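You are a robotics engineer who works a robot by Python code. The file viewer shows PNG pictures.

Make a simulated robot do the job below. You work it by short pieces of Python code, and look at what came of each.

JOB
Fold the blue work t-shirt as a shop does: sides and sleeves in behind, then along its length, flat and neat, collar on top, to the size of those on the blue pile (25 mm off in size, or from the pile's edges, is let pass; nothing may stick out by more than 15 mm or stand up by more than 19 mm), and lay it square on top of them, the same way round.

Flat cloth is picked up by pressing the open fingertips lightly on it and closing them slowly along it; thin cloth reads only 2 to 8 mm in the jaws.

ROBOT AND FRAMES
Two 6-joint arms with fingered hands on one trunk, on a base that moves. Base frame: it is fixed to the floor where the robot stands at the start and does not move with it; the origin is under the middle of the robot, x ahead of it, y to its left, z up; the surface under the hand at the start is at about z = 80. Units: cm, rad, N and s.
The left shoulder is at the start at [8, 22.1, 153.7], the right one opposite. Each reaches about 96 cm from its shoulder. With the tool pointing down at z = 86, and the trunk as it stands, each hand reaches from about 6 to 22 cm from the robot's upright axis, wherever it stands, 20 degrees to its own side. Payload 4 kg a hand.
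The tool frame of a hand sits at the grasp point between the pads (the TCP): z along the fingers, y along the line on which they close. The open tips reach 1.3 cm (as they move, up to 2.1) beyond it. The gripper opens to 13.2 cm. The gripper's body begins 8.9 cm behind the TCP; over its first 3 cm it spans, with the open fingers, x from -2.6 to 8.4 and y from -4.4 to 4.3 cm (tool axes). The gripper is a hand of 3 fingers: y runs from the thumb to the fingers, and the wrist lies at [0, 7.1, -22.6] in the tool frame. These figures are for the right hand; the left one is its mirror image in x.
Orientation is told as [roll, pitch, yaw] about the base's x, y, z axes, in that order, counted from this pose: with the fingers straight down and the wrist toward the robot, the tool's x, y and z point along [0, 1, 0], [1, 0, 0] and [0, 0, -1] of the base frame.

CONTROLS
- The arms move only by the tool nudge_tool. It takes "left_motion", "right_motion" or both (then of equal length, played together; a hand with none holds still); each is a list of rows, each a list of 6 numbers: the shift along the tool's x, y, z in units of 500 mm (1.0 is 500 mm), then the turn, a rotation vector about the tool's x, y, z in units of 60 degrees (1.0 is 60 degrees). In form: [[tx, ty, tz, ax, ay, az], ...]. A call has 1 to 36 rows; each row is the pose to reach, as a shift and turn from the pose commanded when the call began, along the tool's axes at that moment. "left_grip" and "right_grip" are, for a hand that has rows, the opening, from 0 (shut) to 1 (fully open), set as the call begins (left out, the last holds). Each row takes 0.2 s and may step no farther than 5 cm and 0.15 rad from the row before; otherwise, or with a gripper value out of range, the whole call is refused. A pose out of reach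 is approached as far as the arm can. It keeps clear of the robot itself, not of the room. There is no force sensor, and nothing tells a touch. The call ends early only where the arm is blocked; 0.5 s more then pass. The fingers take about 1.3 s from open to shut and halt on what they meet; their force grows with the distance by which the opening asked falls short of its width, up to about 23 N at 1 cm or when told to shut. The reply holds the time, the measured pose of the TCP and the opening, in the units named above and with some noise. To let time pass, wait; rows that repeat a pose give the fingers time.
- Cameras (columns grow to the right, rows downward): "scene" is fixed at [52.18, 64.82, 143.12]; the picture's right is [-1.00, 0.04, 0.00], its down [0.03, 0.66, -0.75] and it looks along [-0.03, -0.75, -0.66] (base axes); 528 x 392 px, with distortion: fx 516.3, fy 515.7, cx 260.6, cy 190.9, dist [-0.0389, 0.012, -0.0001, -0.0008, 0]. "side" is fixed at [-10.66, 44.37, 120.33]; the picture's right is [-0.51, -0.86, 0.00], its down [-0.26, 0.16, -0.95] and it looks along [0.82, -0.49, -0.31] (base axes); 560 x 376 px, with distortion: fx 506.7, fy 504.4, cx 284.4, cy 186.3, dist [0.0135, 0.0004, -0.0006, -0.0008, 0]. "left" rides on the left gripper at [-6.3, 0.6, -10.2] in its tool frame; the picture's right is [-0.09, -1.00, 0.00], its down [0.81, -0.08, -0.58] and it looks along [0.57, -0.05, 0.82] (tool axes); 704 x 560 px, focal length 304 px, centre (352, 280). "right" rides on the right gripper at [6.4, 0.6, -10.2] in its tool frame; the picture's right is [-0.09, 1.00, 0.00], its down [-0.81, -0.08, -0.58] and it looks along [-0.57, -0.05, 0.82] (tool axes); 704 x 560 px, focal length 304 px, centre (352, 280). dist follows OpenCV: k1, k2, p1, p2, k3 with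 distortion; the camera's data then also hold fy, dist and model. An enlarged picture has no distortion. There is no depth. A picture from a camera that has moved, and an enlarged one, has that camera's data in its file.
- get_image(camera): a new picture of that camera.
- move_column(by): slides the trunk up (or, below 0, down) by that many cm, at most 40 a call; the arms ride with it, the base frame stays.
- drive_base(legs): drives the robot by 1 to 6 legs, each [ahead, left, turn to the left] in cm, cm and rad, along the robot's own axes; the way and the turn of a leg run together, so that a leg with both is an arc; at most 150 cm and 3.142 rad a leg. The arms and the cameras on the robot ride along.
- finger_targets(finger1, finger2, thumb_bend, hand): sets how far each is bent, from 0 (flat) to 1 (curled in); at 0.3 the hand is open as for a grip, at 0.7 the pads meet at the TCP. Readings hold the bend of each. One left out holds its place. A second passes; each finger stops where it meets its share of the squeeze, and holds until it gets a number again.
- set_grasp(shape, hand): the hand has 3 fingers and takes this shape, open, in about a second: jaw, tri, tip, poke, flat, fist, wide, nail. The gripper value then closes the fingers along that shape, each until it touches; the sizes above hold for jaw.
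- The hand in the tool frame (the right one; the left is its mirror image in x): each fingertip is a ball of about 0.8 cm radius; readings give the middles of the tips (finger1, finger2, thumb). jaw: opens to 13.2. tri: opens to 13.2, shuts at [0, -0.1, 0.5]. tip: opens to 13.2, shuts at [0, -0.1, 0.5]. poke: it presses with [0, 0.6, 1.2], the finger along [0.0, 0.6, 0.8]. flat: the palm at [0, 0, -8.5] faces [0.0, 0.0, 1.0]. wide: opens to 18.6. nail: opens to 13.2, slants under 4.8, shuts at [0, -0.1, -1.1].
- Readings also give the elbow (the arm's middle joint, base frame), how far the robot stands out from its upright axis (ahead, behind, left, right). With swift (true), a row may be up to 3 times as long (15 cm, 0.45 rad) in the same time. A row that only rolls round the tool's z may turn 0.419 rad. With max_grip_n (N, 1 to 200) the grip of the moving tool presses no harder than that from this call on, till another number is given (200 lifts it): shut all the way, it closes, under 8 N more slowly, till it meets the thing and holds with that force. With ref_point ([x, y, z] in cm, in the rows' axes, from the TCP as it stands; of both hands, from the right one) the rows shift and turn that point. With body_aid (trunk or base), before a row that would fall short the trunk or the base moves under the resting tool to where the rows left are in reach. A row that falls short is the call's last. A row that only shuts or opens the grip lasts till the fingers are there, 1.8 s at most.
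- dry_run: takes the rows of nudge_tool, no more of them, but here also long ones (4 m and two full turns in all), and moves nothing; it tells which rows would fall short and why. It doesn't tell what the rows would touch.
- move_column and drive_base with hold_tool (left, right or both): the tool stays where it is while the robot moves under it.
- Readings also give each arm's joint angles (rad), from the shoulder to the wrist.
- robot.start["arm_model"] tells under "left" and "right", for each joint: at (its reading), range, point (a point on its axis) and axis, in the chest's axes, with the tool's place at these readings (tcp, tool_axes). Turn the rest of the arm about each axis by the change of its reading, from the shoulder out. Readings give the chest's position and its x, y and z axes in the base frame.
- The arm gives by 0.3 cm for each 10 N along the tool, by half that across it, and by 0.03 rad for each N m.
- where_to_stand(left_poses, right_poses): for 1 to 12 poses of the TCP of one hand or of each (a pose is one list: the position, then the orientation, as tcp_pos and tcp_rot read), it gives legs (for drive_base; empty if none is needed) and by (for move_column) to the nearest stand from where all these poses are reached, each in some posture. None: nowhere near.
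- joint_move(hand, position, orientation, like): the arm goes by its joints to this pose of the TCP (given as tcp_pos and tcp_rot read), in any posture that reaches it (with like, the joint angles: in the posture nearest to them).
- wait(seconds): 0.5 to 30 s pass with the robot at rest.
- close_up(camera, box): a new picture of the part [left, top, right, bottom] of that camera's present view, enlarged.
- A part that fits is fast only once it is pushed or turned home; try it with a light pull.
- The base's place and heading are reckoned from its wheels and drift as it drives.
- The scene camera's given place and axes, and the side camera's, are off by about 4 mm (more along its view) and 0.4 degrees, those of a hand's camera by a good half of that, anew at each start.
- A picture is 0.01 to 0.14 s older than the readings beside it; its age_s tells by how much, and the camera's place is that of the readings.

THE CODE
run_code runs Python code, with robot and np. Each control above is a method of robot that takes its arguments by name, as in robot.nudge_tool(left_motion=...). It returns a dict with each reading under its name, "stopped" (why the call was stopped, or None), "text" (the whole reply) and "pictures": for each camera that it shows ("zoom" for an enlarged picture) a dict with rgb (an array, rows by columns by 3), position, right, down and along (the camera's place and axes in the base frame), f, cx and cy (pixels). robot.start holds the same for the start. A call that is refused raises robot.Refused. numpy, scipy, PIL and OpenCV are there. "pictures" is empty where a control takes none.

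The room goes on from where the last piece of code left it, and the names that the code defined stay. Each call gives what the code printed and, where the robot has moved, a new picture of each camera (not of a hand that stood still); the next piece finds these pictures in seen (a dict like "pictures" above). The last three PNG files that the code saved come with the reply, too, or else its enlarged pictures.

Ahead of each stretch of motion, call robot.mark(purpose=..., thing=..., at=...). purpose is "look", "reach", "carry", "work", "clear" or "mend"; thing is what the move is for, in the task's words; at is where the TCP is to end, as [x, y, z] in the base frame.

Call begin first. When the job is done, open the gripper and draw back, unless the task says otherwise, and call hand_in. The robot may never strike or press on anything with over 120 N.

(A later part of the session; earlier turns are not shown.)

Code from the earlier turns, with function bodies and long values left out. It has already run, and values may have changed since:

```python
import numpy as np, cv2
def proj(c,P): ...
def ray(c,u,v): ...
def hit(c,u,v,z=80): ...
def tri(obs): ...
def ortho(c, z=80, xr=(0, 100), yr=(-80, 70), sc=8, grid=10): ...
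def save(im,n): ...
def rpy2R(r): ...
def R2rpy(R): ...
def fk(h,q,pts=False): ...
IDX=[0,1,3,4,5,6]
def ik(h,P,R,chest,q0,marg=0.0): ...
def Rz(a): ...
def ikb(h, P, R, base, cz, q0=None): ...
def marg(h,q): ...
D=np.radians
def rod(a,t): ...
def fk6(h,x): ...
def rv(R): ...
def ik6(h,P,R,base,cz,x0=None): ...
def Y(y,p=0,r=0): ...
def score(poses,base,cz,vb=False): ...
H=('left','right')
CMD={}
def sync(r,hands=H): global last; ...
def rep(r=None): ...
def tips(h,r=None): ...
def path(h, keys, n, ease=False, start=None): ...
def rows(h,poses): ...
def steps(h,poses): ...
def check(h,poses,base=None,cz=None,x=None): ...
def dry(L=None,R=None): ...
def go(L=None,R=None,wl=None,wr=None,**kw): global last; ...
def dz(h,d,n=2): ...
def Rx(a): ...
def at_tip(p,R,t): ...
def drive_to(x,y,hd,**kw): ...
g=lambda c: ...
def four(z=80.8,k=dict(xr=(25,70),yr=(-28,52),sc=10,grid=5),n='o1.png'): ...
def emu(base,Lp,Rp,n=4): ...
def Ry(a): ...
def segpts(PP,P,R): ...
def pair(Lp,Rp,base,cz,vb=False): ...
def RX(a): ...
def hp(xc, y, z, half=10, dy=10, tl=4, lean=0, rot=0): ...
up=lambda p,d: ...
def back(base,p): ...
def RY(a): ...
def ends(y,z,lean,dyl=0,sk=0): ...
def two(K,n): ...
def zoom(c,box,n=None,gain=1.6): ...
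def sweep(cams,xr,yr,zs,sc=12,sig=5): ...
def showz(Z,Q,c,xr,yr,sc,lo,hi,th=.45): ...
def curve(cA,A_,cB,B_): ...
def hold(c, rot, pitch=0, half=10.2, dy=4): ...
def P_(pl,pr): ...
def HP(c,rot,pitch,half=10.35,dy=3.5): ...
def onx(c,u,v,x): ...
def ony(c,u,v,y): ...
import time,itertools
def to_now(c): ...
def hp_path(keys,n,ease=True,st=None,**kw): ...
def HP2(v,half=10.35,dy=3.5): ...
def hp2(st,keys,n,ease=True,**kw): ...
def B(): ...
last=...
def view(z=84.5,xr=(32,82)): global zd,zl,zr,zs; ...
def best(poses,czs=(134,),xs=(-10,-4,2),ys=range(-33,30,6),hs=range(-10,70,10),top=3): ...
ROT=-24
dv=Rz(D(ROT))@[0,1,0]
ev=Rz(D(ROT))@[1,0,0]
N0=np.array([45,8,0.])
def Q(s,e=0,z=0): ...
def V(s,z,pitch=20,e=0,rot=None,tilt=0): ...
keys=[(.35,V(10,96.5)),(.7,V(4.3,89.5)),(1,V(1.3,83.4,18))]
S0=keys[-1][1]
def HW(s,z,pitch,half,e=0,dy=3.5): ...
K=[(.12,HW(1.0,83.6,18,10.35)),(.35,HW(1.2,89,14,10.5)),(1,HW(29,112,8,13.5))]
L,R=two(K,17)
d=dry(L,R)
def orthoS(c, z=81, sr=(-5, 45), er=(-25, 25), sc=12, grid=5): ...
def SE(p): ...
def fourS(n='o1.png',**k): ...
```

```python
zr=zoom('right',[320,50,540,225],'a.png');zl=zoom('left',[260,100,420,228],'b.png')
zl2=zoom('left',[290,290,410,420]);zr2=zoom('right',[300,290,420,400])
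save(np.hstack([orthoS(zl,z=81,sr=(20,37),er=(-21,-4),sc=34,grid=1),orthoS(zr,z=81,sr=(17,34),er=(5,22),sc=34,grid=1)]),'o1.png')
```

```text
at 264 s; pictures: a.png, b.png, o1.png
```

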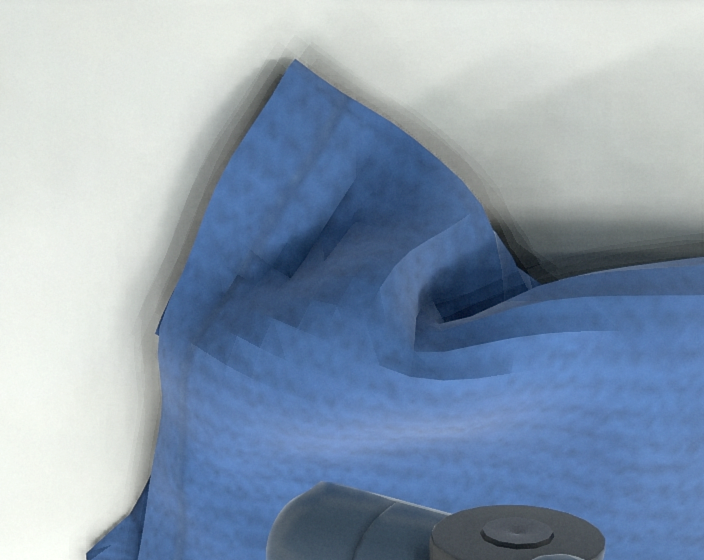

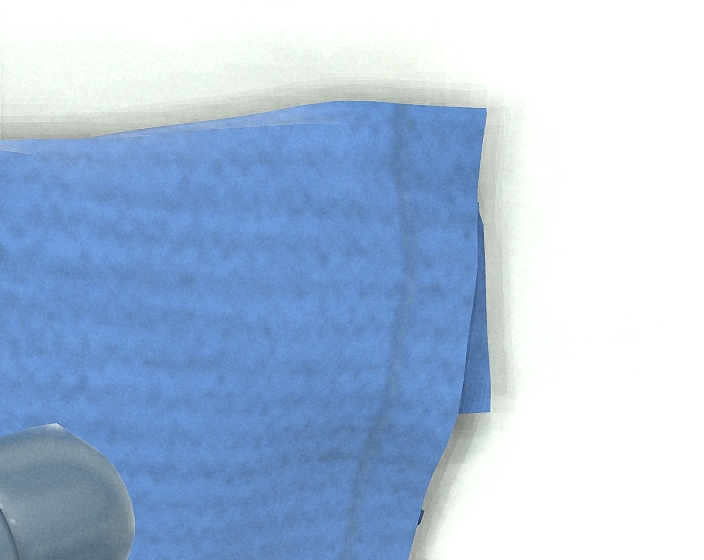

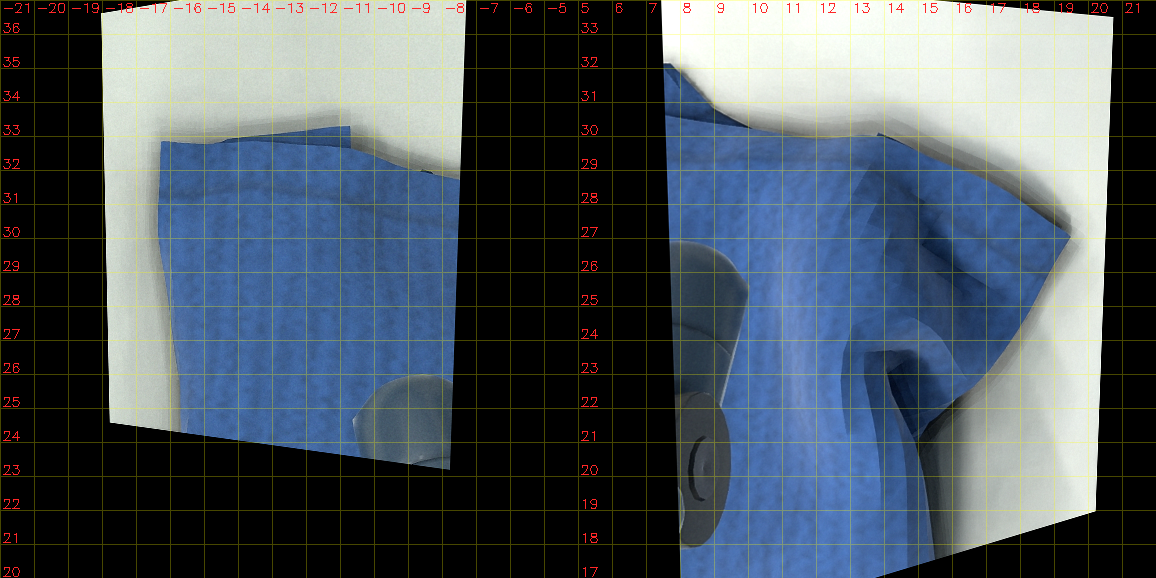

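```python
A_l,A_r=zoom('left',[200,90,460,420]),zoom('right',[280,50,540,420]);A_L,A_R=g('left'),g('right')
def HS(s,e,z,pitch,dyaw=0,roll=0): return (Q(s,e,z),Rz(D(ROT))@RX(pitch)@RY(roll)@Y(-90+dyaw))
L=path('left',[(1,*HS(38,-9.5,88,-12,-3))],8);R=path('right',[(1,*HS(36,12.3,88,-12,3))],8)
o=check('left',L,B());o2=check('right',R,B());d=dry(L,R);print(d['text'][:200]);print(pair(L[-1],R[-1],(B()[0],B()[1],np.degrees(B()[2])),139))
for cz in (139,134,130):print(cz,pair(HS(31,-9,82.3,-10,-3),HS(29,12.3,82.3,-10,3),(B()[0],B()[1],np.degrees(B()[2])),cz,True))
```

```text
left steps (np.float64(1.66), np.float64(0.044)) err 4.61 margin -0.05 elbow z 108 wrist x 51
right steps (np.float64(1.43), np.float64(0.044)) err 8.04 margin -0.05 elbow z 111 wrist x 70
left hand would fall short: row 8 (row 8: the arm is stretched; short by 0.6 cm and 0.017 rad; the last pose is in reach with the trunk moved by -5.0 cm; with body_aid the robot looks for a place from
(np.float64(-4.441384698010508), np.float64(21.20996683563463))
(-1.94, -3.26) [49.39 39.98 82.3 ] m 0.38 0.24 gap 21.0 elb 114 116 [-0.44  0.75  0.68 -0.41 -1.08 -2.22] [ 0.05  0.82  0.54  0.31 -0.92  2.51]
139 (np.float64(0.2387063659661392), np.float64(20.993255998649744))
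(-1.94, -3.26) [49.39 39.98 82.3 ] m 0.60 0.42 gap 20.8 elb 108 110 [-0.44  0.71  0.9  -0.38 -1.24 -2.3 ] [ 0.05  0.76  0.81  0.28 -1.12  2.58]
134 (np.float64(0.4235927419750727), np.float64(20.832379592334735))
(-1.94, -3.26) [49.39 39.98 82.3 ] m 0.66 0.39 gap 20.8 elb 104 105 [-0.44  0.71  1.02 -0.36 -1.35 -2.34] [ 0.05  0.75  0.94  0.26 -1.24  2.61]
130 (np.float64(0.38780602676894516), np.float64(20.81092387535961))
at 264 s; pictures: scene, side, 472_zoom.png, 473_zoom.png
```

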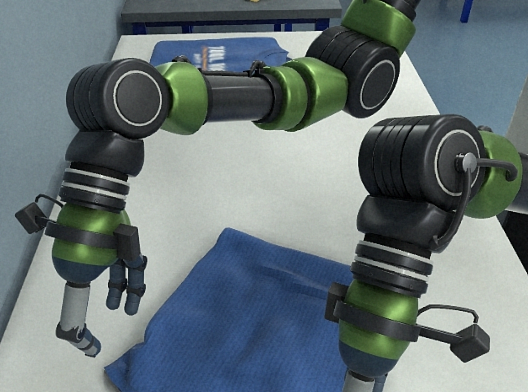

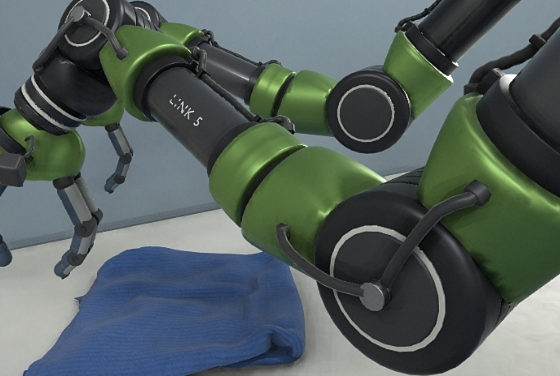

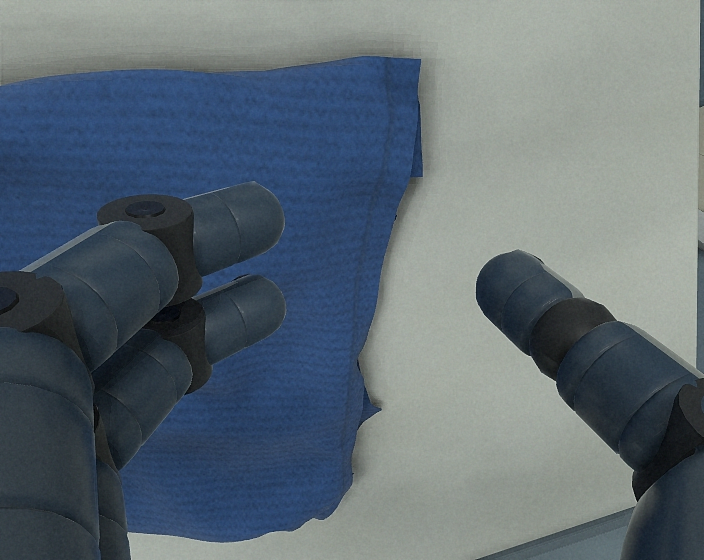

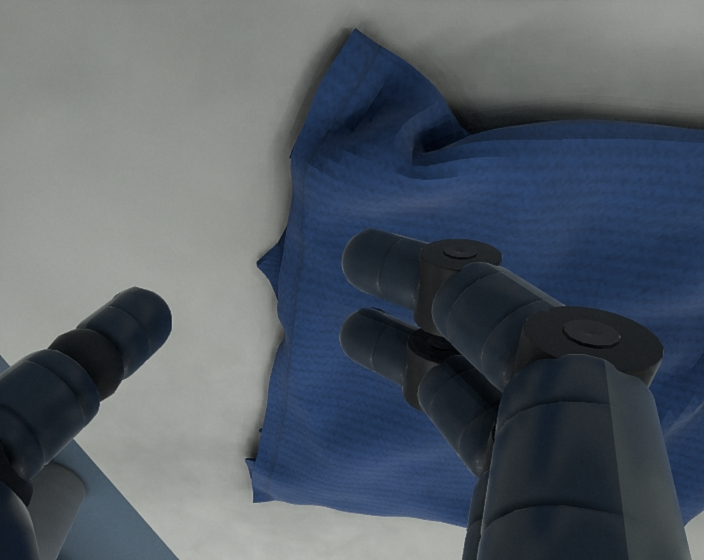

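```python
robot.mark(purpose="mend",thing="hem of the blue work t-shirt",at=list(map(float,Q(37.5,-9.5,88))))
last['robot x, y, heading'][:2]=last['chest position'][:2]
drive_to(2,4,43);sync(robot.move_column(by=-5))
print(SE(CMD['left'][0]),SE(CMD['right'][0]))
L=path('left',[(1,*HS(37.5,-9.5,87.5,-14,-3))],6);R=path('right',[(1,*HS(35.5,12.3,87.5,-14,3))],6)
o=check('left',L,B());o2=check('right',R,B());d=dry(L,R);assert d['text'].startswith('every'),d['text']
go(L,R);rep()
B_L,B_R=g('left'),g('right')
B_l=zoom('left',[110,60,410,460],'a.png');B_r=zoom('right',[300,30,600,430],'b.png')
```

```text
[ 37.57 -13.02  92.11] [37.56 13.89 92.12]
left steps (np.float64(0.97), np.float64(0.064)) err 0.00 margin 0.54 elbow z 103 wrist x 51
right steps (np.float64(0.88), np.float64(0.064)) err 0.00 margin 0.36 elbow z 105 wrist x 70
t 269.4 stopped None base [1.43, 3.58, 0.75] chest [1.98, 4.23, 134.04]
left [51.51, 46.13, 87.41] [   0.8  -14.1 -117.1] cmd [51.57 46.12 87.5 ] w 4.51 tips [[-1.24, 2.94, 0.6], [1.19, 3.09, 0.52], [0.01, -3.16, 0.46]] q [-0.43  0.69  1.1  -0.31 -1.45 -2.37]
right [70.6, 35.39, 87.44] [  -0.8  -13.9 -110.8] cmd [70.68 35.43 87.5 ] w 4.55 tips [[1.2, 3.1, 0.54], [-1.16, 3.08, 0.51], [0.06, -3.18, 0.44]] q [ 0.05  0.74  1.01  0.23 -1.35  2.64]
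at 269 s; pictures: scene, right, left, side, a.png, b.png
```

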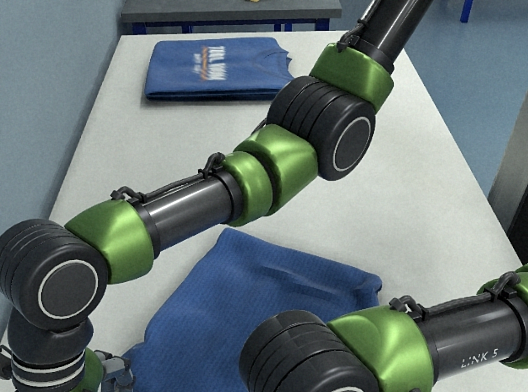

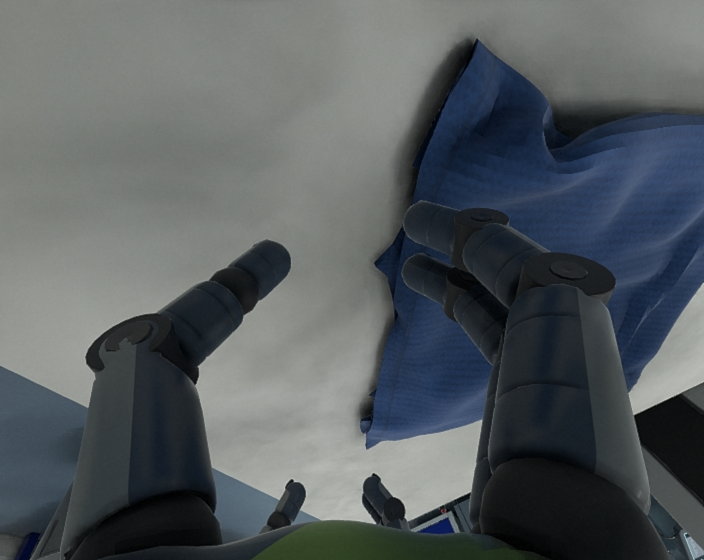

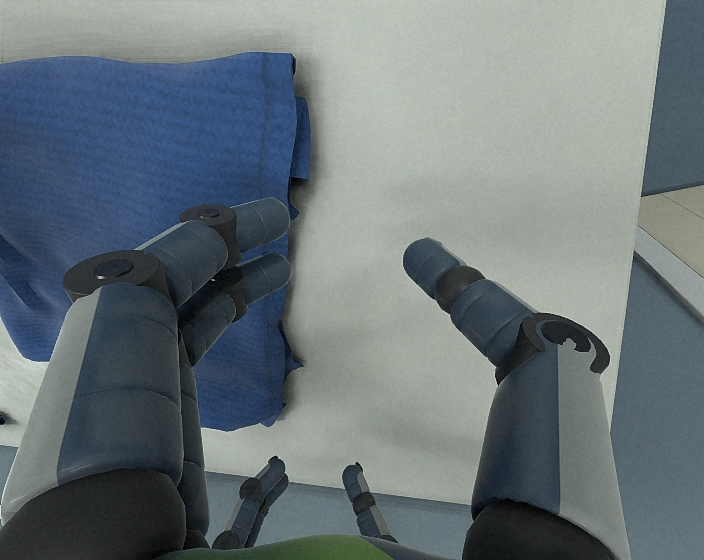

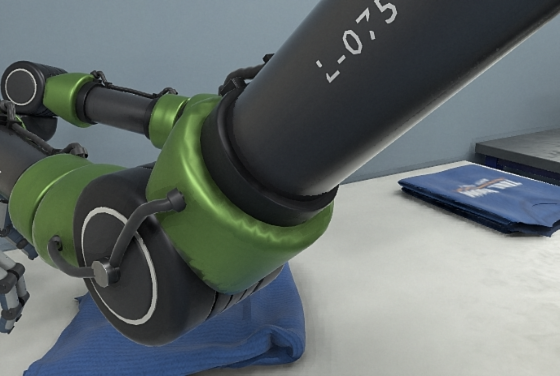

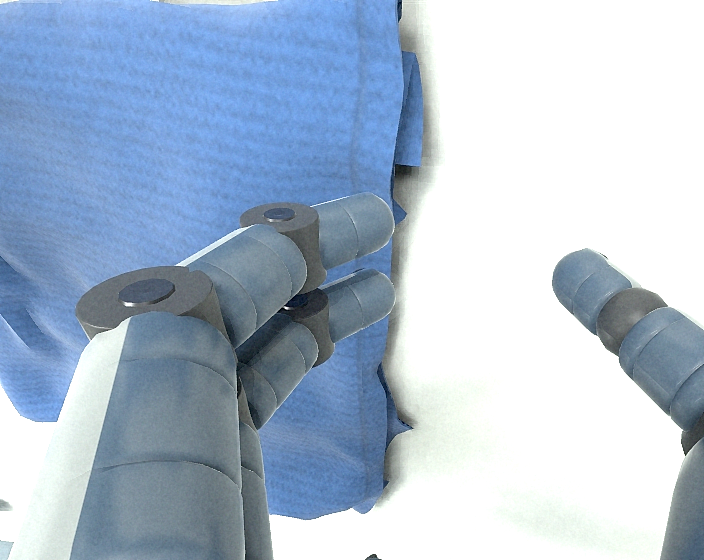

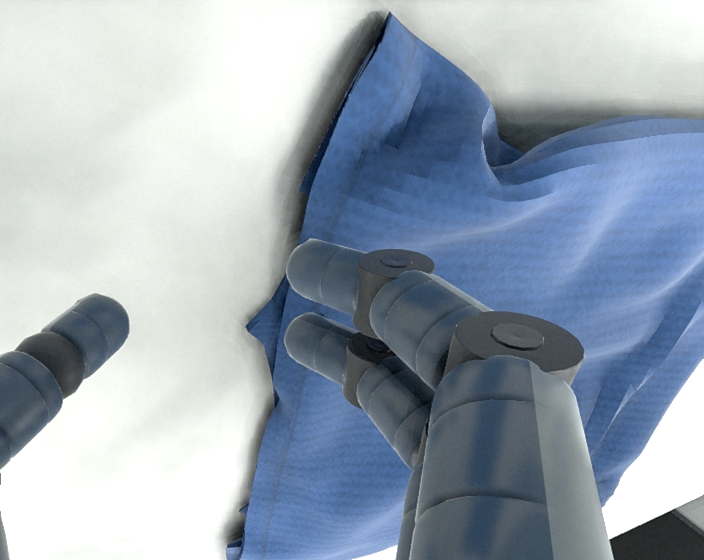

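```python
Bl=zoom('left',[200,40,400,240]);Br=zoom('right',[340,30,560,290])
k1=dict(z=81,sr=(27,36),er=(-18,-4),sc=42,grid=1);k2=dict(z=81,sr=(25,34),er=(6,20),sc=42,grid=1)
save(np.vstack([np.hstack([orthoS(A_l,**k1),orthoS(A_r,**k2)]),np.hstack([orthoS(Bl,**k1),orthoS(Br,**k2)]),np.hstack([orthoS(B_R,**k1),orthoS(B_L,**k2)])]),'o1.png')
for n,c in (('Al',A_l),('Ar',A_r),('Bl',Bl),('Br',Br)): print(n,SE(c['position']))
zoom('right',[330,380,410,460],'a.png');zoom('left',[250,320,330,440],'b.png')
```

```text
Al [ 27.56 -19.94 107.04]
Ar [ 27.56  19.67 107.1 ]
Bl [ 39.72 -15.91  97.3 ]
Br [37.71 18.59 97.29]
at 269 s; pictures: o1.png, a.png, b.png
```

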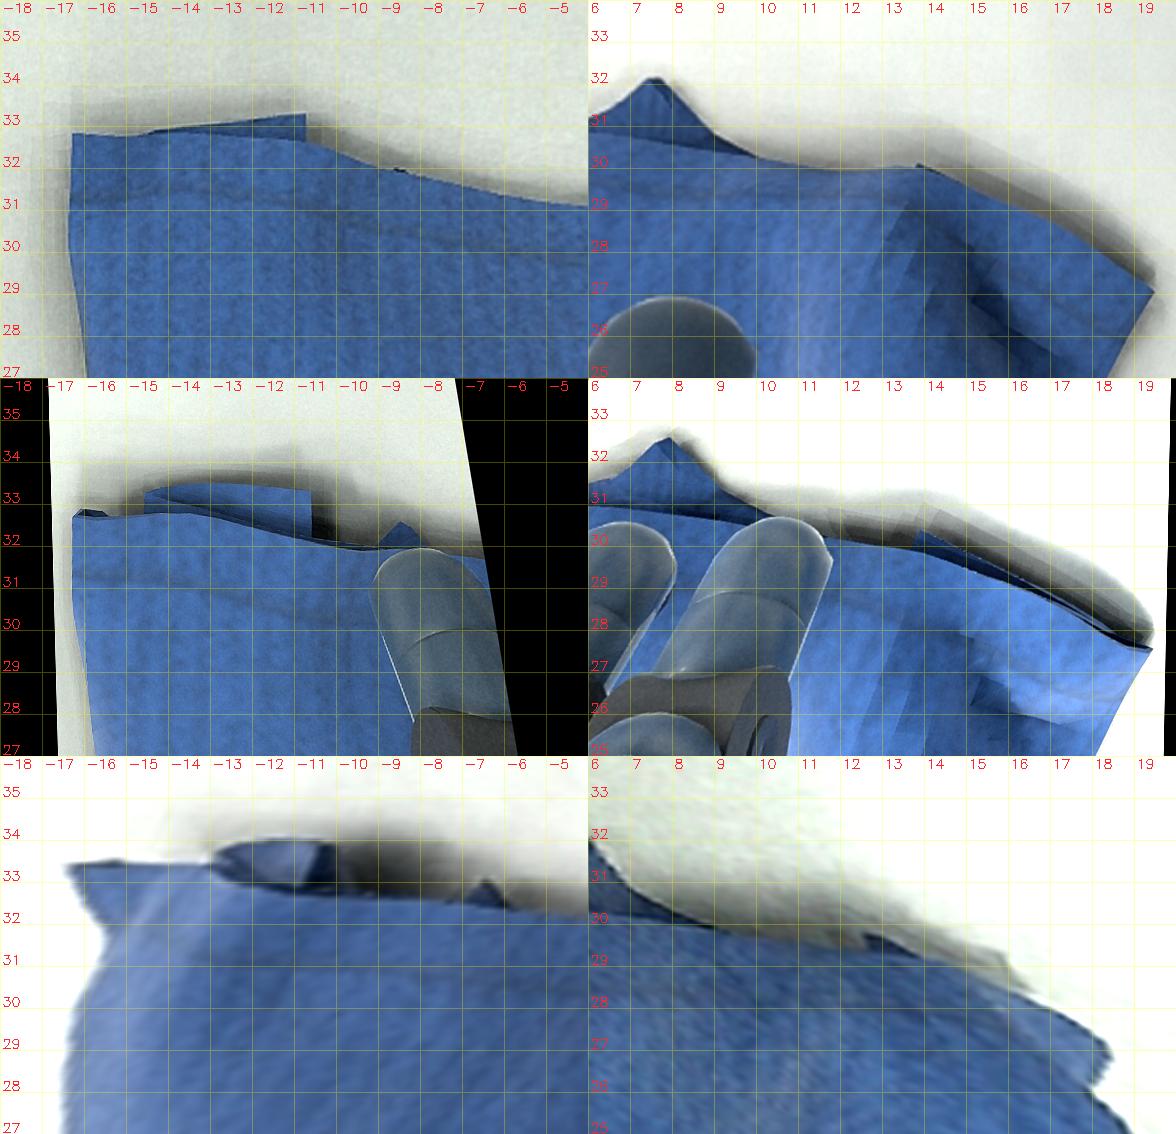

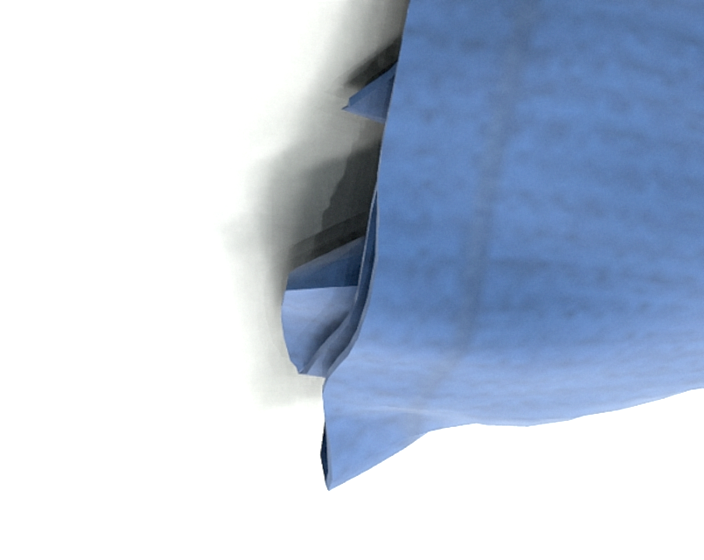

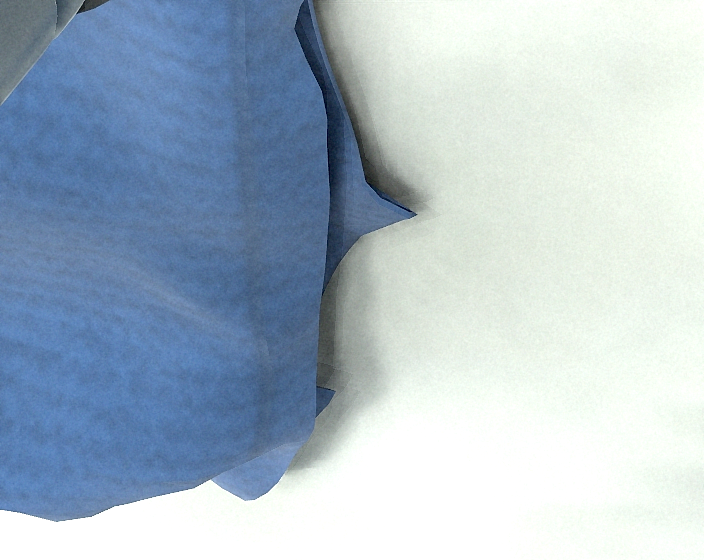

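```python
P=robot.start['pictures'];print(P.keys())
k=dict(z=80.4,xr=(5,90),yr=(-32,56),sc=7,grid=5)
save(np.hstack([ortho(P['scene'],**k),ortho(P['side'],**k)]),'o1.png')
zoom('left',[270,45,330,105],'a.png');zoom('left',[265,90,345,230],'b.png')
```

```text
dict_keys(['scene', 'right', 'left', 'side'])
at 269 s; pictures: o1.png, a.png, b.png
```

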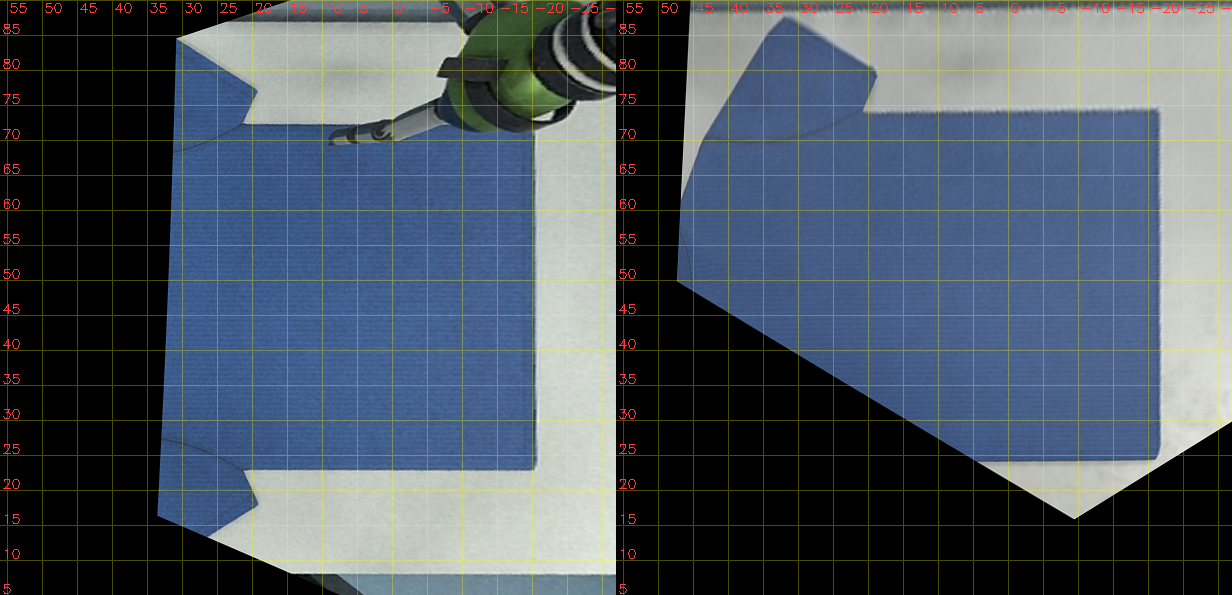

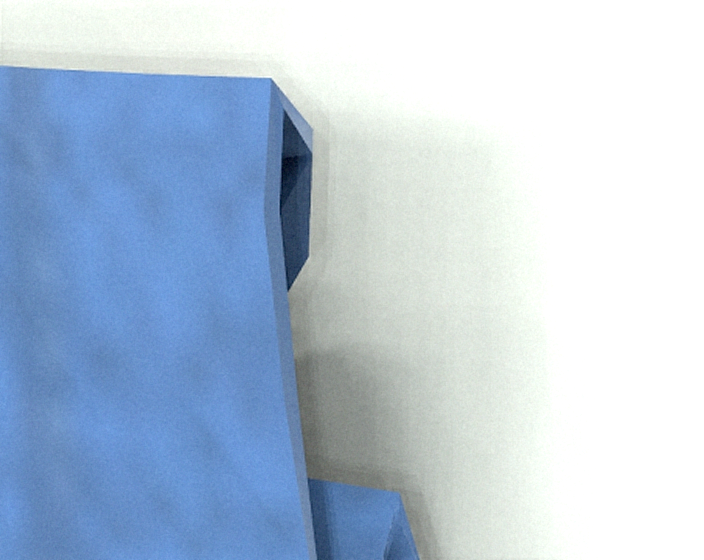

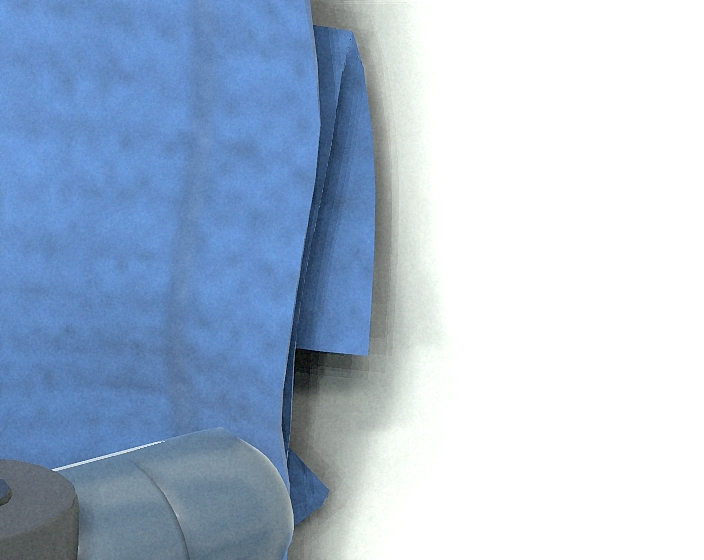

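```python
def toS(c,shift=(0,0)):
    # camera expressed in the (x=s, y=-e) frame
    M=np.array([dv,-ev,[0,0,1]]);c=dict(c)
    c['position']=M@(np.array(c['position'])-N0)+[shift[0],-shift[1],0]
    for k in ('right','down','along'):c[k]=M@np.array(c[k])
    return c
Br2=zoom('right',[380,30,640,237]);Bl2=zoom('left',[70,40,330,247])
zs_=np.arange(80.3,85,.1)
xr=(18,34)
Z,Qq=sweep([toS(A_r,(.17,.1)),toS(Br2)],xr,(-21,-5),zs_,sc=20,sig=8);i1=showz(Z,Qq,None,xr,(-21,-5),20,80.3,84.5,.3)
Z2,Qq2=sweep([toS(A_l,(.17,.1)),toS(Bl2)],xr,(3,19),zs_,sc=20,sig=8);i2=showz(Z2,Qq2,None,xr,(3,19),20,80.3,84.5,.3)
save(cv2.resize(np.hstack([i2,i1]),None,fx=2,fy=2,interpolation=cv2.INTER_NEAREST),'o1.png')
```

```text
at 269 s; pictures: o1.png
```

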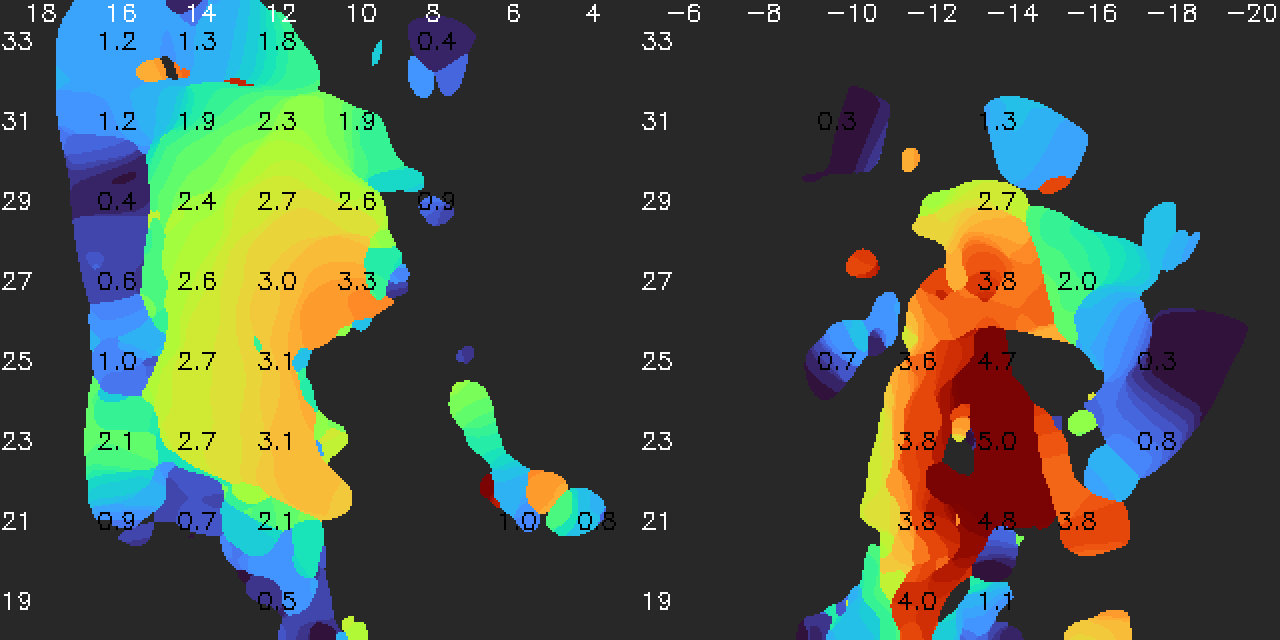

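```python
def XS(h,s,e,z,lean=0,pitch=0,dyaw=0):
    # jaws across the width, thumb inward; lean>0: fingers (outer) lower; position is the middle between the balls
    sg=1 if h=='right' else -1
    R=Rz(D(ROT))@RX(pitch)@RY(sg*lean)@Y((0 if h=='right' else -180)+dyaw)
    return (at_tip(Q(s,e,z),R,(0,0,.5)),R)
P,Rm=XS('right',26.2,13.8,82.6,8);print(SE(P+Rm@[0,3,.5]),SE(P+Rm@[0,-3,.5]))
P,Rm=XS('left',30,-11.2,81.9,8);print(SE(P+Rm@[0,3,.5]),SE(P+Rm@[0,-3,.5]))
bb=(B()[0],B()[1],np.degrees(B()[2]))
for nm,l,r in [('grip',(30,-11.2,81.9),(26.2,13.8,82.6)),('up',(22,-12,97),(19,12,97)),('far in',(22,-14,98),(19,2,95)),('far out',(22,-2.5,98),(24,12,84)),('near down',(22,-2.5,94),(24,12,84)),('end',(25.5,-12,83.5),(24,11.5,83.5))]:
    print(nm,[np.round(pair(XS('left',*l,ln,p),XS('right',*r,ln,p),bb,134),2).tolist() for ln,p in ((0,0),(0,12),(10,12))])
```

```text
[26.2  16.77 82.18] [26.2  10.83 83.02]
[ 30.   -14.17  81.48] [30.   -8.23 82.32]
grip [[-1.15, 25.3], [0.02, 25.3], [-1.07, 28.56]]
up [[-17.81, 24.19], [-13.9, 24.19], [-14.49, 27.46]]
far in [[-14.28, 16.55], [-9.93, 16.55], [-10.38, 19.76]]
far out [[-4.34, 16.49], [-1.61, 17.65], [-3.74, 20.98]]
near down [[-4.34, 16.56], [-1.61, 16.97], [-3.74, 20.51]]
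end [[-3.93, 23.55], [-1.18, 23.55], [-3.35, 26.84]]
at 269 s; pictures: none, as the robot has not moved
```

```python
am=robot.start['arm_model']
for h in H: print(h,[j['range'] for j in am[h]['joints']] if 'joints' in am[h] else am[h])
pair(XS('left',30,-11.2,81.9),XS('right',26.2,13.8,82.6),bb,134,True)
pair(XS('left',22,-12,97),XS('right',19,12,97),bb,134,True)
```

```text
left {'at': [-0.00087, 0.63774, 0.0, 0.991, -0.00052, -1.82457, -0.00227], 'range': [[-1.8675, 1.8675], [-1.15192, 2.16421], [0.0, 0.0], [0.03491, 2.56563], [-2.86234, 2.86234], [-2.00713, 2.00713], [-3.00197, 3.00197]], 'point': [[7.38, 22.01, 10.41], [7.41, 22.01, 0.05], [14.15, 22.01, -8.96], [32.9, 22.0, -27.72], [44.05, 21.99, -30.83], [67.27, 21.97, -29.4], [65.93, 21.98, -36.27]], 'axis': [[-0.0038, -0.0005, 1.0], [-0.0009, -1.0, -0.0005], [0.0, 0.0, 0.0], [-0.0009, -1.0, -0.0005], [-0.9981, 0.001, -0.0618], [-0.0009, -1.0, -0.001], [0.1908, -0.0012, 0.9816]], 'slides': [False, False, False, False, False, False, False], 'tcp': [72.02, 21.97, -52.56], 'tool_axes': [[0.0031, 1.0, 0.0006], [0.8746, -0.003, 0.4848], [0.4848, -0.001, -0.8746]]}
right {'at': [-0.2426, 0.91473, 0.0, 0.43371, 0.17244, -2.02284, 0.26424], 'range': [[-1.8675, 1.8675], [-1.15192, 2.16421], [0.0, 0.0], [0.03491, 2.56563], [-2.86234, 2.86234], [-2.00713, 2.00713], [-3.00197, 3.00197]], 'point': [[7.38, -22.16, 10.39], [7.41, -22.15, 0.03], [16.09, -20.01, -6.8], [38.58, -14.45, -19.71], [48.16, -12.08, -25.79], [70.2, -6.63, -30.83], [65.73, -6.63, -36.22]], 'axis': [[0.0038, 0.0005, -1.0], [0.2402, -0.9707, 0.0005], [0.0, 0.0, 0.0], [0.2402, -0.9707, 0.0005], [0.9477, 0.2344, -0.2167], [0.2006, -0.9653, -0.167], [-0.6373, 0.0009, -0.7706]], 'slides': [False, False, False, False, False, False, False], 'tcp': [63.29, -6.62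, -53.44], 'tool_axes': [[0.0007, 1.0, 0.0005], [1.0, -0.0007, 0.0071], [0.0071, 0.0005, -1.0]]}
(1.98, 4.23) [46.97 39.96 82.4 ] m 0.62 -1.15 gap 25.3 elb 100 106 [-0.41  0.35  1.47  0.48 -1.31  2.38] [ 0.22  0.63  1.03  0.62 -2.01  1.13]
(1.98, 4.23) [42.99 32.98 97.5 ] m 0.31 -17.81 gap 24.2 elb 100 105 [-0.52  0.35  1.94  0.4  -1.69  2.67] [ 0.31  0.57  1.64  0.93 -2.01  1.54]
at 269 s; pictures: none, as the robot has not moved
```

```python
seq=[('grip',(30,-11.2,81.9),(26.2,13.8,82.6)),('up',(22,-12,97),(19,12,97)),('far in',(22,-14,98),(19,2,95)),('far out',(22,-2.5,98),(24,12,84)),('end',(25.5,-12,83.5),(24,11.5,83.5))]
for cz in (140,146,152):
  for ln,p,dy_ in ((0,0,0),(0,0,-20),(0,12,-15),(-10,12,-15),(-10,20,-15)):
    print(cz,(ln,p,dy_),[np.round(pair(XS('left',*l,0,p),XS('right',*r,ln,p,dy_),bb,cz),2).tolist() for nm,l,r in seq])
```

```text
140 (0, 0, 0) [[0.13, 25.3], [-13.68, 24.19], [-9.98, 16.55], [0.03, 16.36], [0.04, 23.55]]
140 (0, 0, -20) [[0.27, 25.3], [-5.91, 24.19], [-2.2, 16.55], [0.19, 17.32], [0.2, 23.55]]
140 (0, 12, -15) [[0.28, 25.3], [-4.12, 24.19], [0.01, 16.55], [0.21, 18.05], [0.22, 23.55]]
140 (-10, 12, -15) [[0.36, 23.66], [-1.97, 22.55], [0.06, 14.99], [0.3, 15.09], [0.31, 21.9]]
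140 (-10, 20, -15) [[0.43, 23.66], [0.04, 22.54], [0.17, 14.98], [0.37, 15.33], [0.39, 21.9]]
146 (0, 0, 0) [[-0.02, 25.3], [-8.81, 24.19], [-5.21, 16.55], [0.2, 16.76], [0.21, 23.55]]
146 (0, 0, -20) [[0.37, 25.3], [-1.59, 24.19], [0.06, 16.55], [0.34, 17.47], [0.35, 23.55]]
146 (0, 12, -15) [[0.43, 25.3], [-0.17, 24.19], [0.12, 16.55], [0.35, 18.05], [0.36, 23.55]]
146 (-10, 12, -15) [[0.51, 23.66], [0.07, 22.55], [0.2, 14.99], [0.39, 15.09], [0.46, 21.9]]
146 (-10, 20, -15) [[0.57, 23.66], [0.16, 22.54], [0.3, 14.98], [0.38, 15.33], [0.52, 21.9]]
152 (0, 0, 0) [[-13.07, 25.3], [-3.51, 24.19], [-0.25, 16.55], [-10.25, 19.0], [-12.41, 23.55]]
152 (0, 0, -20) [[-23.76, 25.3], [0.08, 24.19], [0.19, 16.55], [0.3, 17.9], [0.28, 23.55]]
152 (0, 12, -15) [[0.01, 25.3], [0.11, 24.19], [0.24, 16.55], [0.42, 18.05], [0.5, 23.55]]
152 (-10, 12, -15) [[0.45, 23.66], [0.21, 22.55], [0.34, 14.99], [0.42, 15.09], [0.62, 21.9]]
152 (-10, 20, -15) [[0.55, 23.66], [0.28, 22.54], [0.44, 14.98], [0.39, 15.33], [0.67, 21.9]]
at 269 s; pictures: none, as the robot has not moved
```

```python
robot.mark(purpose="mend",thing="hem of the blue work t-shirt",at=list(map(float,Q(30,-11.2,82.4))))
sync(robot.move_column(by=13))
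gl=lambda z:XS('left',29.8,-11.2,z,0,0,0);gr=lambda z:XS('right',26.2,13.8,z,0,5,-12)
L=path('left',[(.72,*gl(86.5)),(1,*gl(82.0))],18);R=path('right',[(.72,*gr(87.5)),(1,*gr(82.6))],18)
o=check('left',L,B());o2=check('right',R,B());d=dry(L,R);print(d['text']);assert d['text'].startswith('every')
go(L,R,4.7,4.7);rep();print([SE(p) for p in tips('left')],[SE(p) for p in tips('right')])
zoom('left',[170,110,530,396],'a.png');zoom('right',[170,110,530,396],'b.png')
```

```text
left steps (np.float64(1.51), np.float64(0.2)) err 35.46 margin 0.00 elbow z 114 wrist x 49
right steps (np.float64(1.54), np.float64(0.176)) err 0.00 margin 0.25 elbow z 116 wrist x 73
left hand would fall short: row 4, 5, 6, 7, 8, 9, 10, 11, 12, 13, 14, 15, 16, 17, 18 (row 4: joint 6 at its end (1 is at the shoulder); short by 0.3 cm and 0.052 rad; another posture of the arm reaches the last pose; with body_aid the robot looks for a place from which the rows are in reach)
left fingertips at the last pose, as now bent (base frame): [[44.6, 42.1, 82.0], [43.5, 39.9, 82.1], [49.7, 38.5, 82.2]]
right fingertips at the last pose, as now bent (base frame): [[71.5, 25.5, 82.7], [70.0, 23.6, 82.5], [65.7, 28.2, 82.8]]
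Traceback (most recent call last):
  File "code130", line 5, in <module>
    o=check('left',L,B());o2=check('right',R,B());d=dry(L,R);print(d['text']);assert d['text'].startswith('every')
                                                                                     ~~~~~~~~~~~~~~~~~~~~^^^^^^^^^
AssertionError
at 271 s; pictures: scene, right, left, side
```

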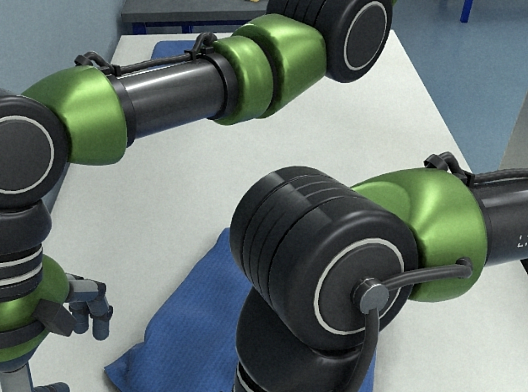

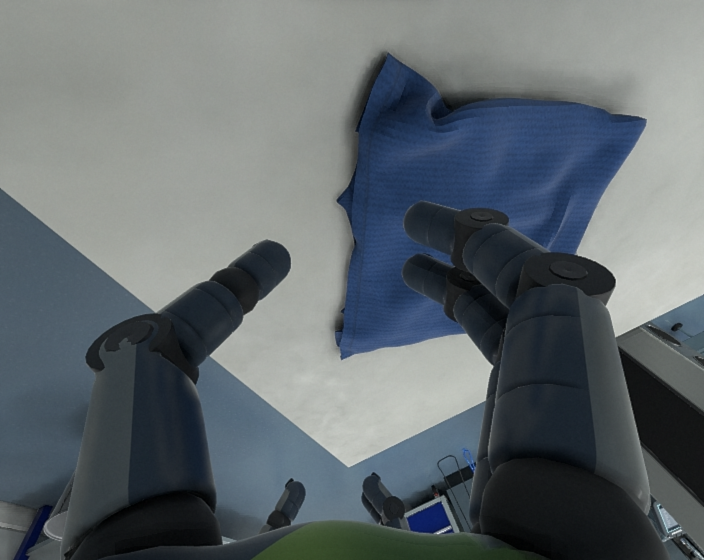

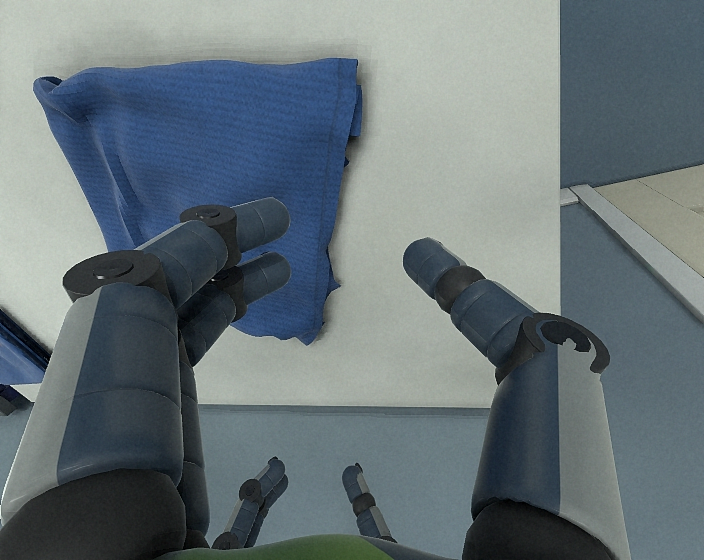

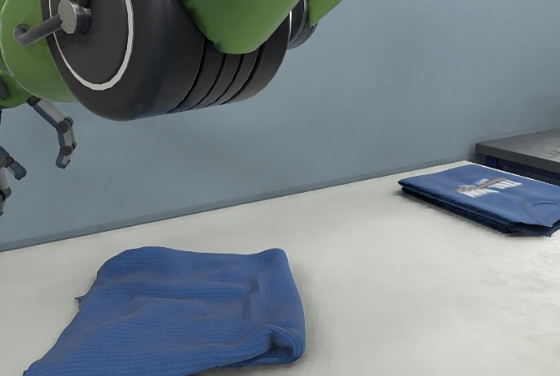

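```python
def XT(s,e,z,lean=0,pitch=0,dyaw=0):
    # jaws across the width, fingers on the far (+e) side; lean>0: fingers lower
    R=Rz(D(ROT))@RX(pitch)@RY(lean)@Y(dyaw)
    return (at_tip(Q(s,e,z),R,(0,0,.5)),R)
seq=[('grip',(30,-11.2,81.9),(26.2,13.8,82.6)),('up',(22,-12,96),(19,12,96)),('far in',(22,-14,97),(19,2,94)),('far out',(22,-2.5,97),(24,12,84)),('near dn',(22,-2.5,93),(24,12,84)),('end',(25.5,-12,83.5),(24,11.5,83.5))]
def m1(h,p,b,cz):
    x,e,m,PP=ik6(h,*p,(b[0],b[1],D(b[2])),cz);return round(float(m if e<.1 else -e),2)
for cz in (147,152):
  for ln,p,dy_ in ((0,0,0),(0,5,-12),(-8,5,-12),(0,15,-12),(-10,18,-12),(-15,22,-10)):
    print(cz,(ln,p,dy_),'L',[m1('left',XT(*l,ln,p,dy_),bb,cz) for nm,l,r in seq],'R',[m1('right',XT(*r,ln,p,dy_),bb,cz) for nm,l,r in seq],'gap',[round(float(pair(XT(*l,ln,p,dy_),XT(*r,ln,p,dy_),bb,cz)[1])) for nm,l,r in seq])
```

```text
147 (0, 0, 0) L [-4.9, -13.93, -16.14, -5.14, -1.46, 0.15] R [-13.68, -7.09, -3.57, 0.24, 0.24, 0.25] gap [23, 20, 15, 14, 12, 20]
147 (0, 5, -12) L [-1.93, -9.78, -11.39, -4.04, 0.03, 0.17] R [0.35, -1.68, 0.06, 0.32, 0.32, 0.33] gap [22, 20, 14, 14, 12, 20]
147 (-8, 5, -12) L [0.36, -7.28, -8.76, -3.41, 0.02, 0.2] R [0.47, 0.01, 0.11, 0.37, 0.37, 0.39] gap [22, 21, 15, 15, 13, 20]
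147 (0, 15, -12) L [0.05, -8.36, -9.69, -3.95, 0.02, 0.16] R [0.44, 0.03, 0.15, 0.36, 0.36, 0.37] gap [21, 19, 14, 14, 12, 19]
147 (-10, 18, -12) L [0.39, -3.86, -4.96, -1.51, 0.06, 0.25] R [0.55, 0.15, 0.29, 0.49, 0.49, 0.5] gap [22, 20, 15, 15, 13, 20]
147 (-15, 22, -10) L [0.44, -1.13, -2.1, 0.01, 0.1, 0.32] R [0.63, 0.23, 0.38, 0.57, 0.57, 0.59] gap [23, 20, 16, 15, 13, 20]
152 (0, 0, 0) L [-35.56, -7.96, -10.31, -7.07, -9.82, -2.99] R [-13.07, -2.59, 0.02, -10.25, -10.25, -12.41] gap [22, 20, 15, 11, 11, 22]
152 (0, 5, -12) L [-4.91, -4.82, -6.58, 0.08, -3.15, -3.58] R [-24.5, 0.06, 0.17, 0.35, 0.35, 0.34] gap [24, 20, 14, 12, 12, 20]
152 (-8, 5, -12) L [-1.32, -2.39, -3.9, 0.05, 0.19, 0.38] R [0.18, 0.12, 0.23, 0.53, 0.53, 0.54] gap [23, 21, 15, 14, 12, 21]
152 (0, 15, -12) L [-11.56, -3.87, -5.36, 0.05, -3.31, 0.05] R [0.1, 0.12, 0.25, 0.5, 0.5, 0.51] gap [21, 19, 14, 12, 11, 20]
152 (-10, 18, -12) L [0.15, 0.01, -0.71, 0.08, 0.2, 0.4] R [0.52, 0.26, 0.4, 0.62, 0.62, 0.63] gap [22, 20, 15, 14, 12, 20]
152 (-15, 22, -10) L [0.39, 0.08, 0.06, 0.13, 0.24, 0.46] R [0.64, 0.34, 0.5, 0.7, 0.7, 0.72] gap [23, 20, 16, 14, 12, 20]
at 271 s; pictures: none, as the robot has not moved
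```

```python
t0=time.time();out=[]
oL={'grip':(-6,5,-8),'end':(-8,10,-8)};oR={'grip':(-3,5,-12),'end':(-5,10,-10)}
for bx,by,hd,cz in itertools.product((-10,-6,-2),(-6,0,6),(25,35,45,55),(140,147)):
    b=(bx,by,hd);m=9;gp=99
    for nm,l,r in seq:
        a,c=pair(XT(*l,*oL.get(nm,(-12,20,-10))),XT(*r,*oR.get(nm,(-8,18,-10))),b,cz);m=min(m,a);gp=min(gp,c)
        if m<0:break
    if m>0:out.append((round(float(m),2),round(float(gp),1),b,cz))
print(sorted(out,reverse=True)[:12],time.time()-t0)
# left hand, thumb inward (turned the long way round)
print([m1('left',XS('left',*l,0,8),bb,147) for nm,l,r in seq],[round(float(pair(XS('left',*l,0,8),XT(*r,-8,15,-12),bb,147)[1])) for nm,l,r in seq])
```

```text
[] 0.710073709487915
[0.81, 0.49, 0.5, 0.4, 0.43, 0.69] [24, 23, 16, 16, 15, 22]
at 271 s; pictures: none, as the robot has not moved
```

```python
robot.mark(purpose="mend",thing="hem of the blue work t-shirt",at=list(map(float,Q(29.8,-11.2,82.5))))
P,Rm=XS('left',31,-12,94,0,4)
x,e,m,PP=ik6('left',P,Rm,B(),147);print(x,e,m)
like=np.zeros(7);like[IDX]=x
r=robot.joint_move(hand='left',position=list(map(float,P)),orientation=list(map(float,R2rpy(Rm))),like=list(map(float,like)));sync(r,['left']);rep()
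gl=lambda z:XS('left',29.8,-11.2,z,0,0,0);gr=lambda z:XT(26.2,13.8,z,-2,5,-12)
L=path('left',[(.75,*gl(86.5)),(1,*gl(82.0))],18);R=path('right',[(.25,*HS(33.5,13,97,-6,21)),(.75,*gr(87.5)),(1,*gr(82.6))],18)
o=check('left',L,B());o2=check('right',R,B());d=dry(L,R);print(d['text'])
```

```text
[-0.4   0.32  1.49  0.44 -1.26  2.33] 4.7081654376364095e-05 0.6670013516238069
t 277.2 stopped None base [1.43, 3.58, 0.75] chest [1.96, 4.23, 147.0]
left [46.61, 41.22, 94.49] [ -4.   -0.1 156.1] cmd [46.61 41.22 94.49] w 4.51 tips [[-1.24, 2.94, 0.6], [1.19, 3.09, 0.52], [0.01, -3.16, 0.46]] q [-0.41  0.33  1.48  0.44 -1.26  2.34]
right [70.64, 35.46, 100.46] [  -0.8  -13.9 -110.8] cmd [ 70.66  35.37 100.37] w 4.55 tips [[1.2, 3.1, 0.54], [-1.16, 3.08, 0.51], [0.06, -3.18, 0.44]] q [ 0.04  0.74  1.01  0.23 -1.35  2.64]
left steps (np.float64(1.11), np.float64(0.009)) err 0.01 margin 0.66 elbow z 113 wrist x 40
right steps (np.float64(1.5), np.float64(0.15)) err 0.00 margin 0.28 elbow z 117 wrist x 72
every row is in reach
left fingertips at the last pose, as now bent (base frame): [[44.7, 42.0, 81.9], [43.6, 39.9, 82.0], [49.8, 38.4, 82.1]]
right fingertips at the last pose, as now bent (base frame): [[71.5, 25.5, 82.8], [70.0, 23.6, 82.6], [65.7, 28.3, 82.7]]
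at 277 s; pictures: scene, left, side
```

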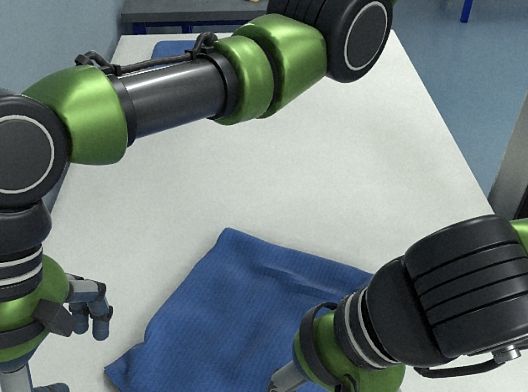

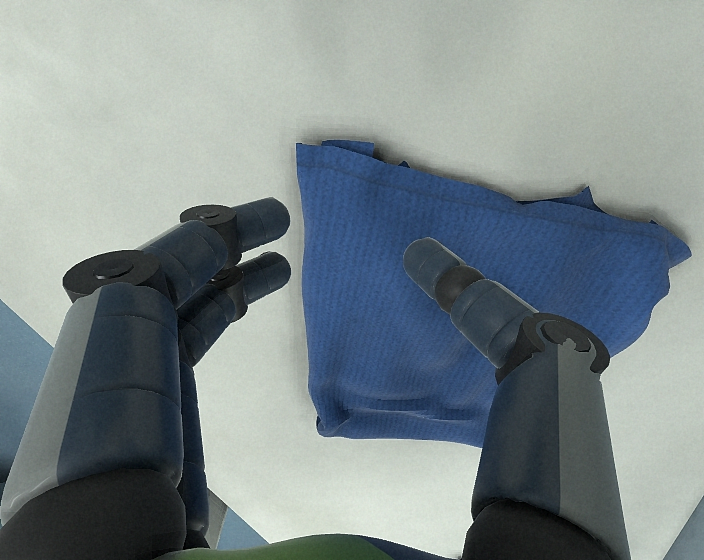

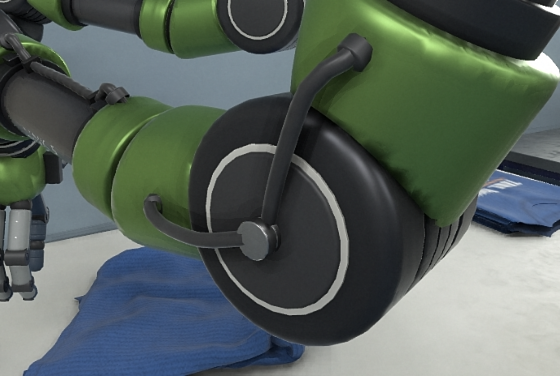

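```python
L=path('left',[(.75,*gl(86.5)),(1,*gl(82.0))],19);R=path('right',[(.25,*HS(33.5,13,97,-6,21)),(.75,*gr(87.5)),(1,*gr(82.6))],19)
print(steps('right',R))
go(L,R);rep();print([SE(p) for p in tips('left')],[SE(p) for p in tips('right')])
zoom('left',[170,70,530,356],'a.png');zoom('right',[170,70,530,356],'b.png')
```

```text
(np.float64(1.42), np.float64(0.143))
t 281.4 stopped None base [1.43, 3.58, 0.75] chest [2.0, 4.19, 147.0]
left [47.01, 39.73, 82.53] [  0.    0.2 156.1] cmd [46.89 39.78 82.5 ] w 4.51 tips [[-1.24, 2.94, 0.6], [1.19, 3.09, 0.52], [0.01, -3.16, 0.46]] q [-0.41  0.38  1.06  0.57 -0.97  2.17]
right [68.29, 26.36, 83.09] [  5.1  -1.1 -36.3] cmd [68.23 26.29 83.1 ] w 4.55 tips [[1.2, 3.1, 0.54], [-1.16, 3.08, 0.51], [0.06, -3.18, 0.44]] q [ 0.25  0.61  0.7   0.64 -1.56  1.01]
[array([ 31.04, -14.01,  81.92]), array([ 28.61, -14.16,  82.  ]), array([29.8 , -7.91, 82.08])] [array([26.8 , 17.11, 82.72]), array([24.5 , 16.59, 82.54]), array([27.02, 10.73, 82.6 ])]
at 282 s; pictures: scene, right, left, side, a.png, b.png
```

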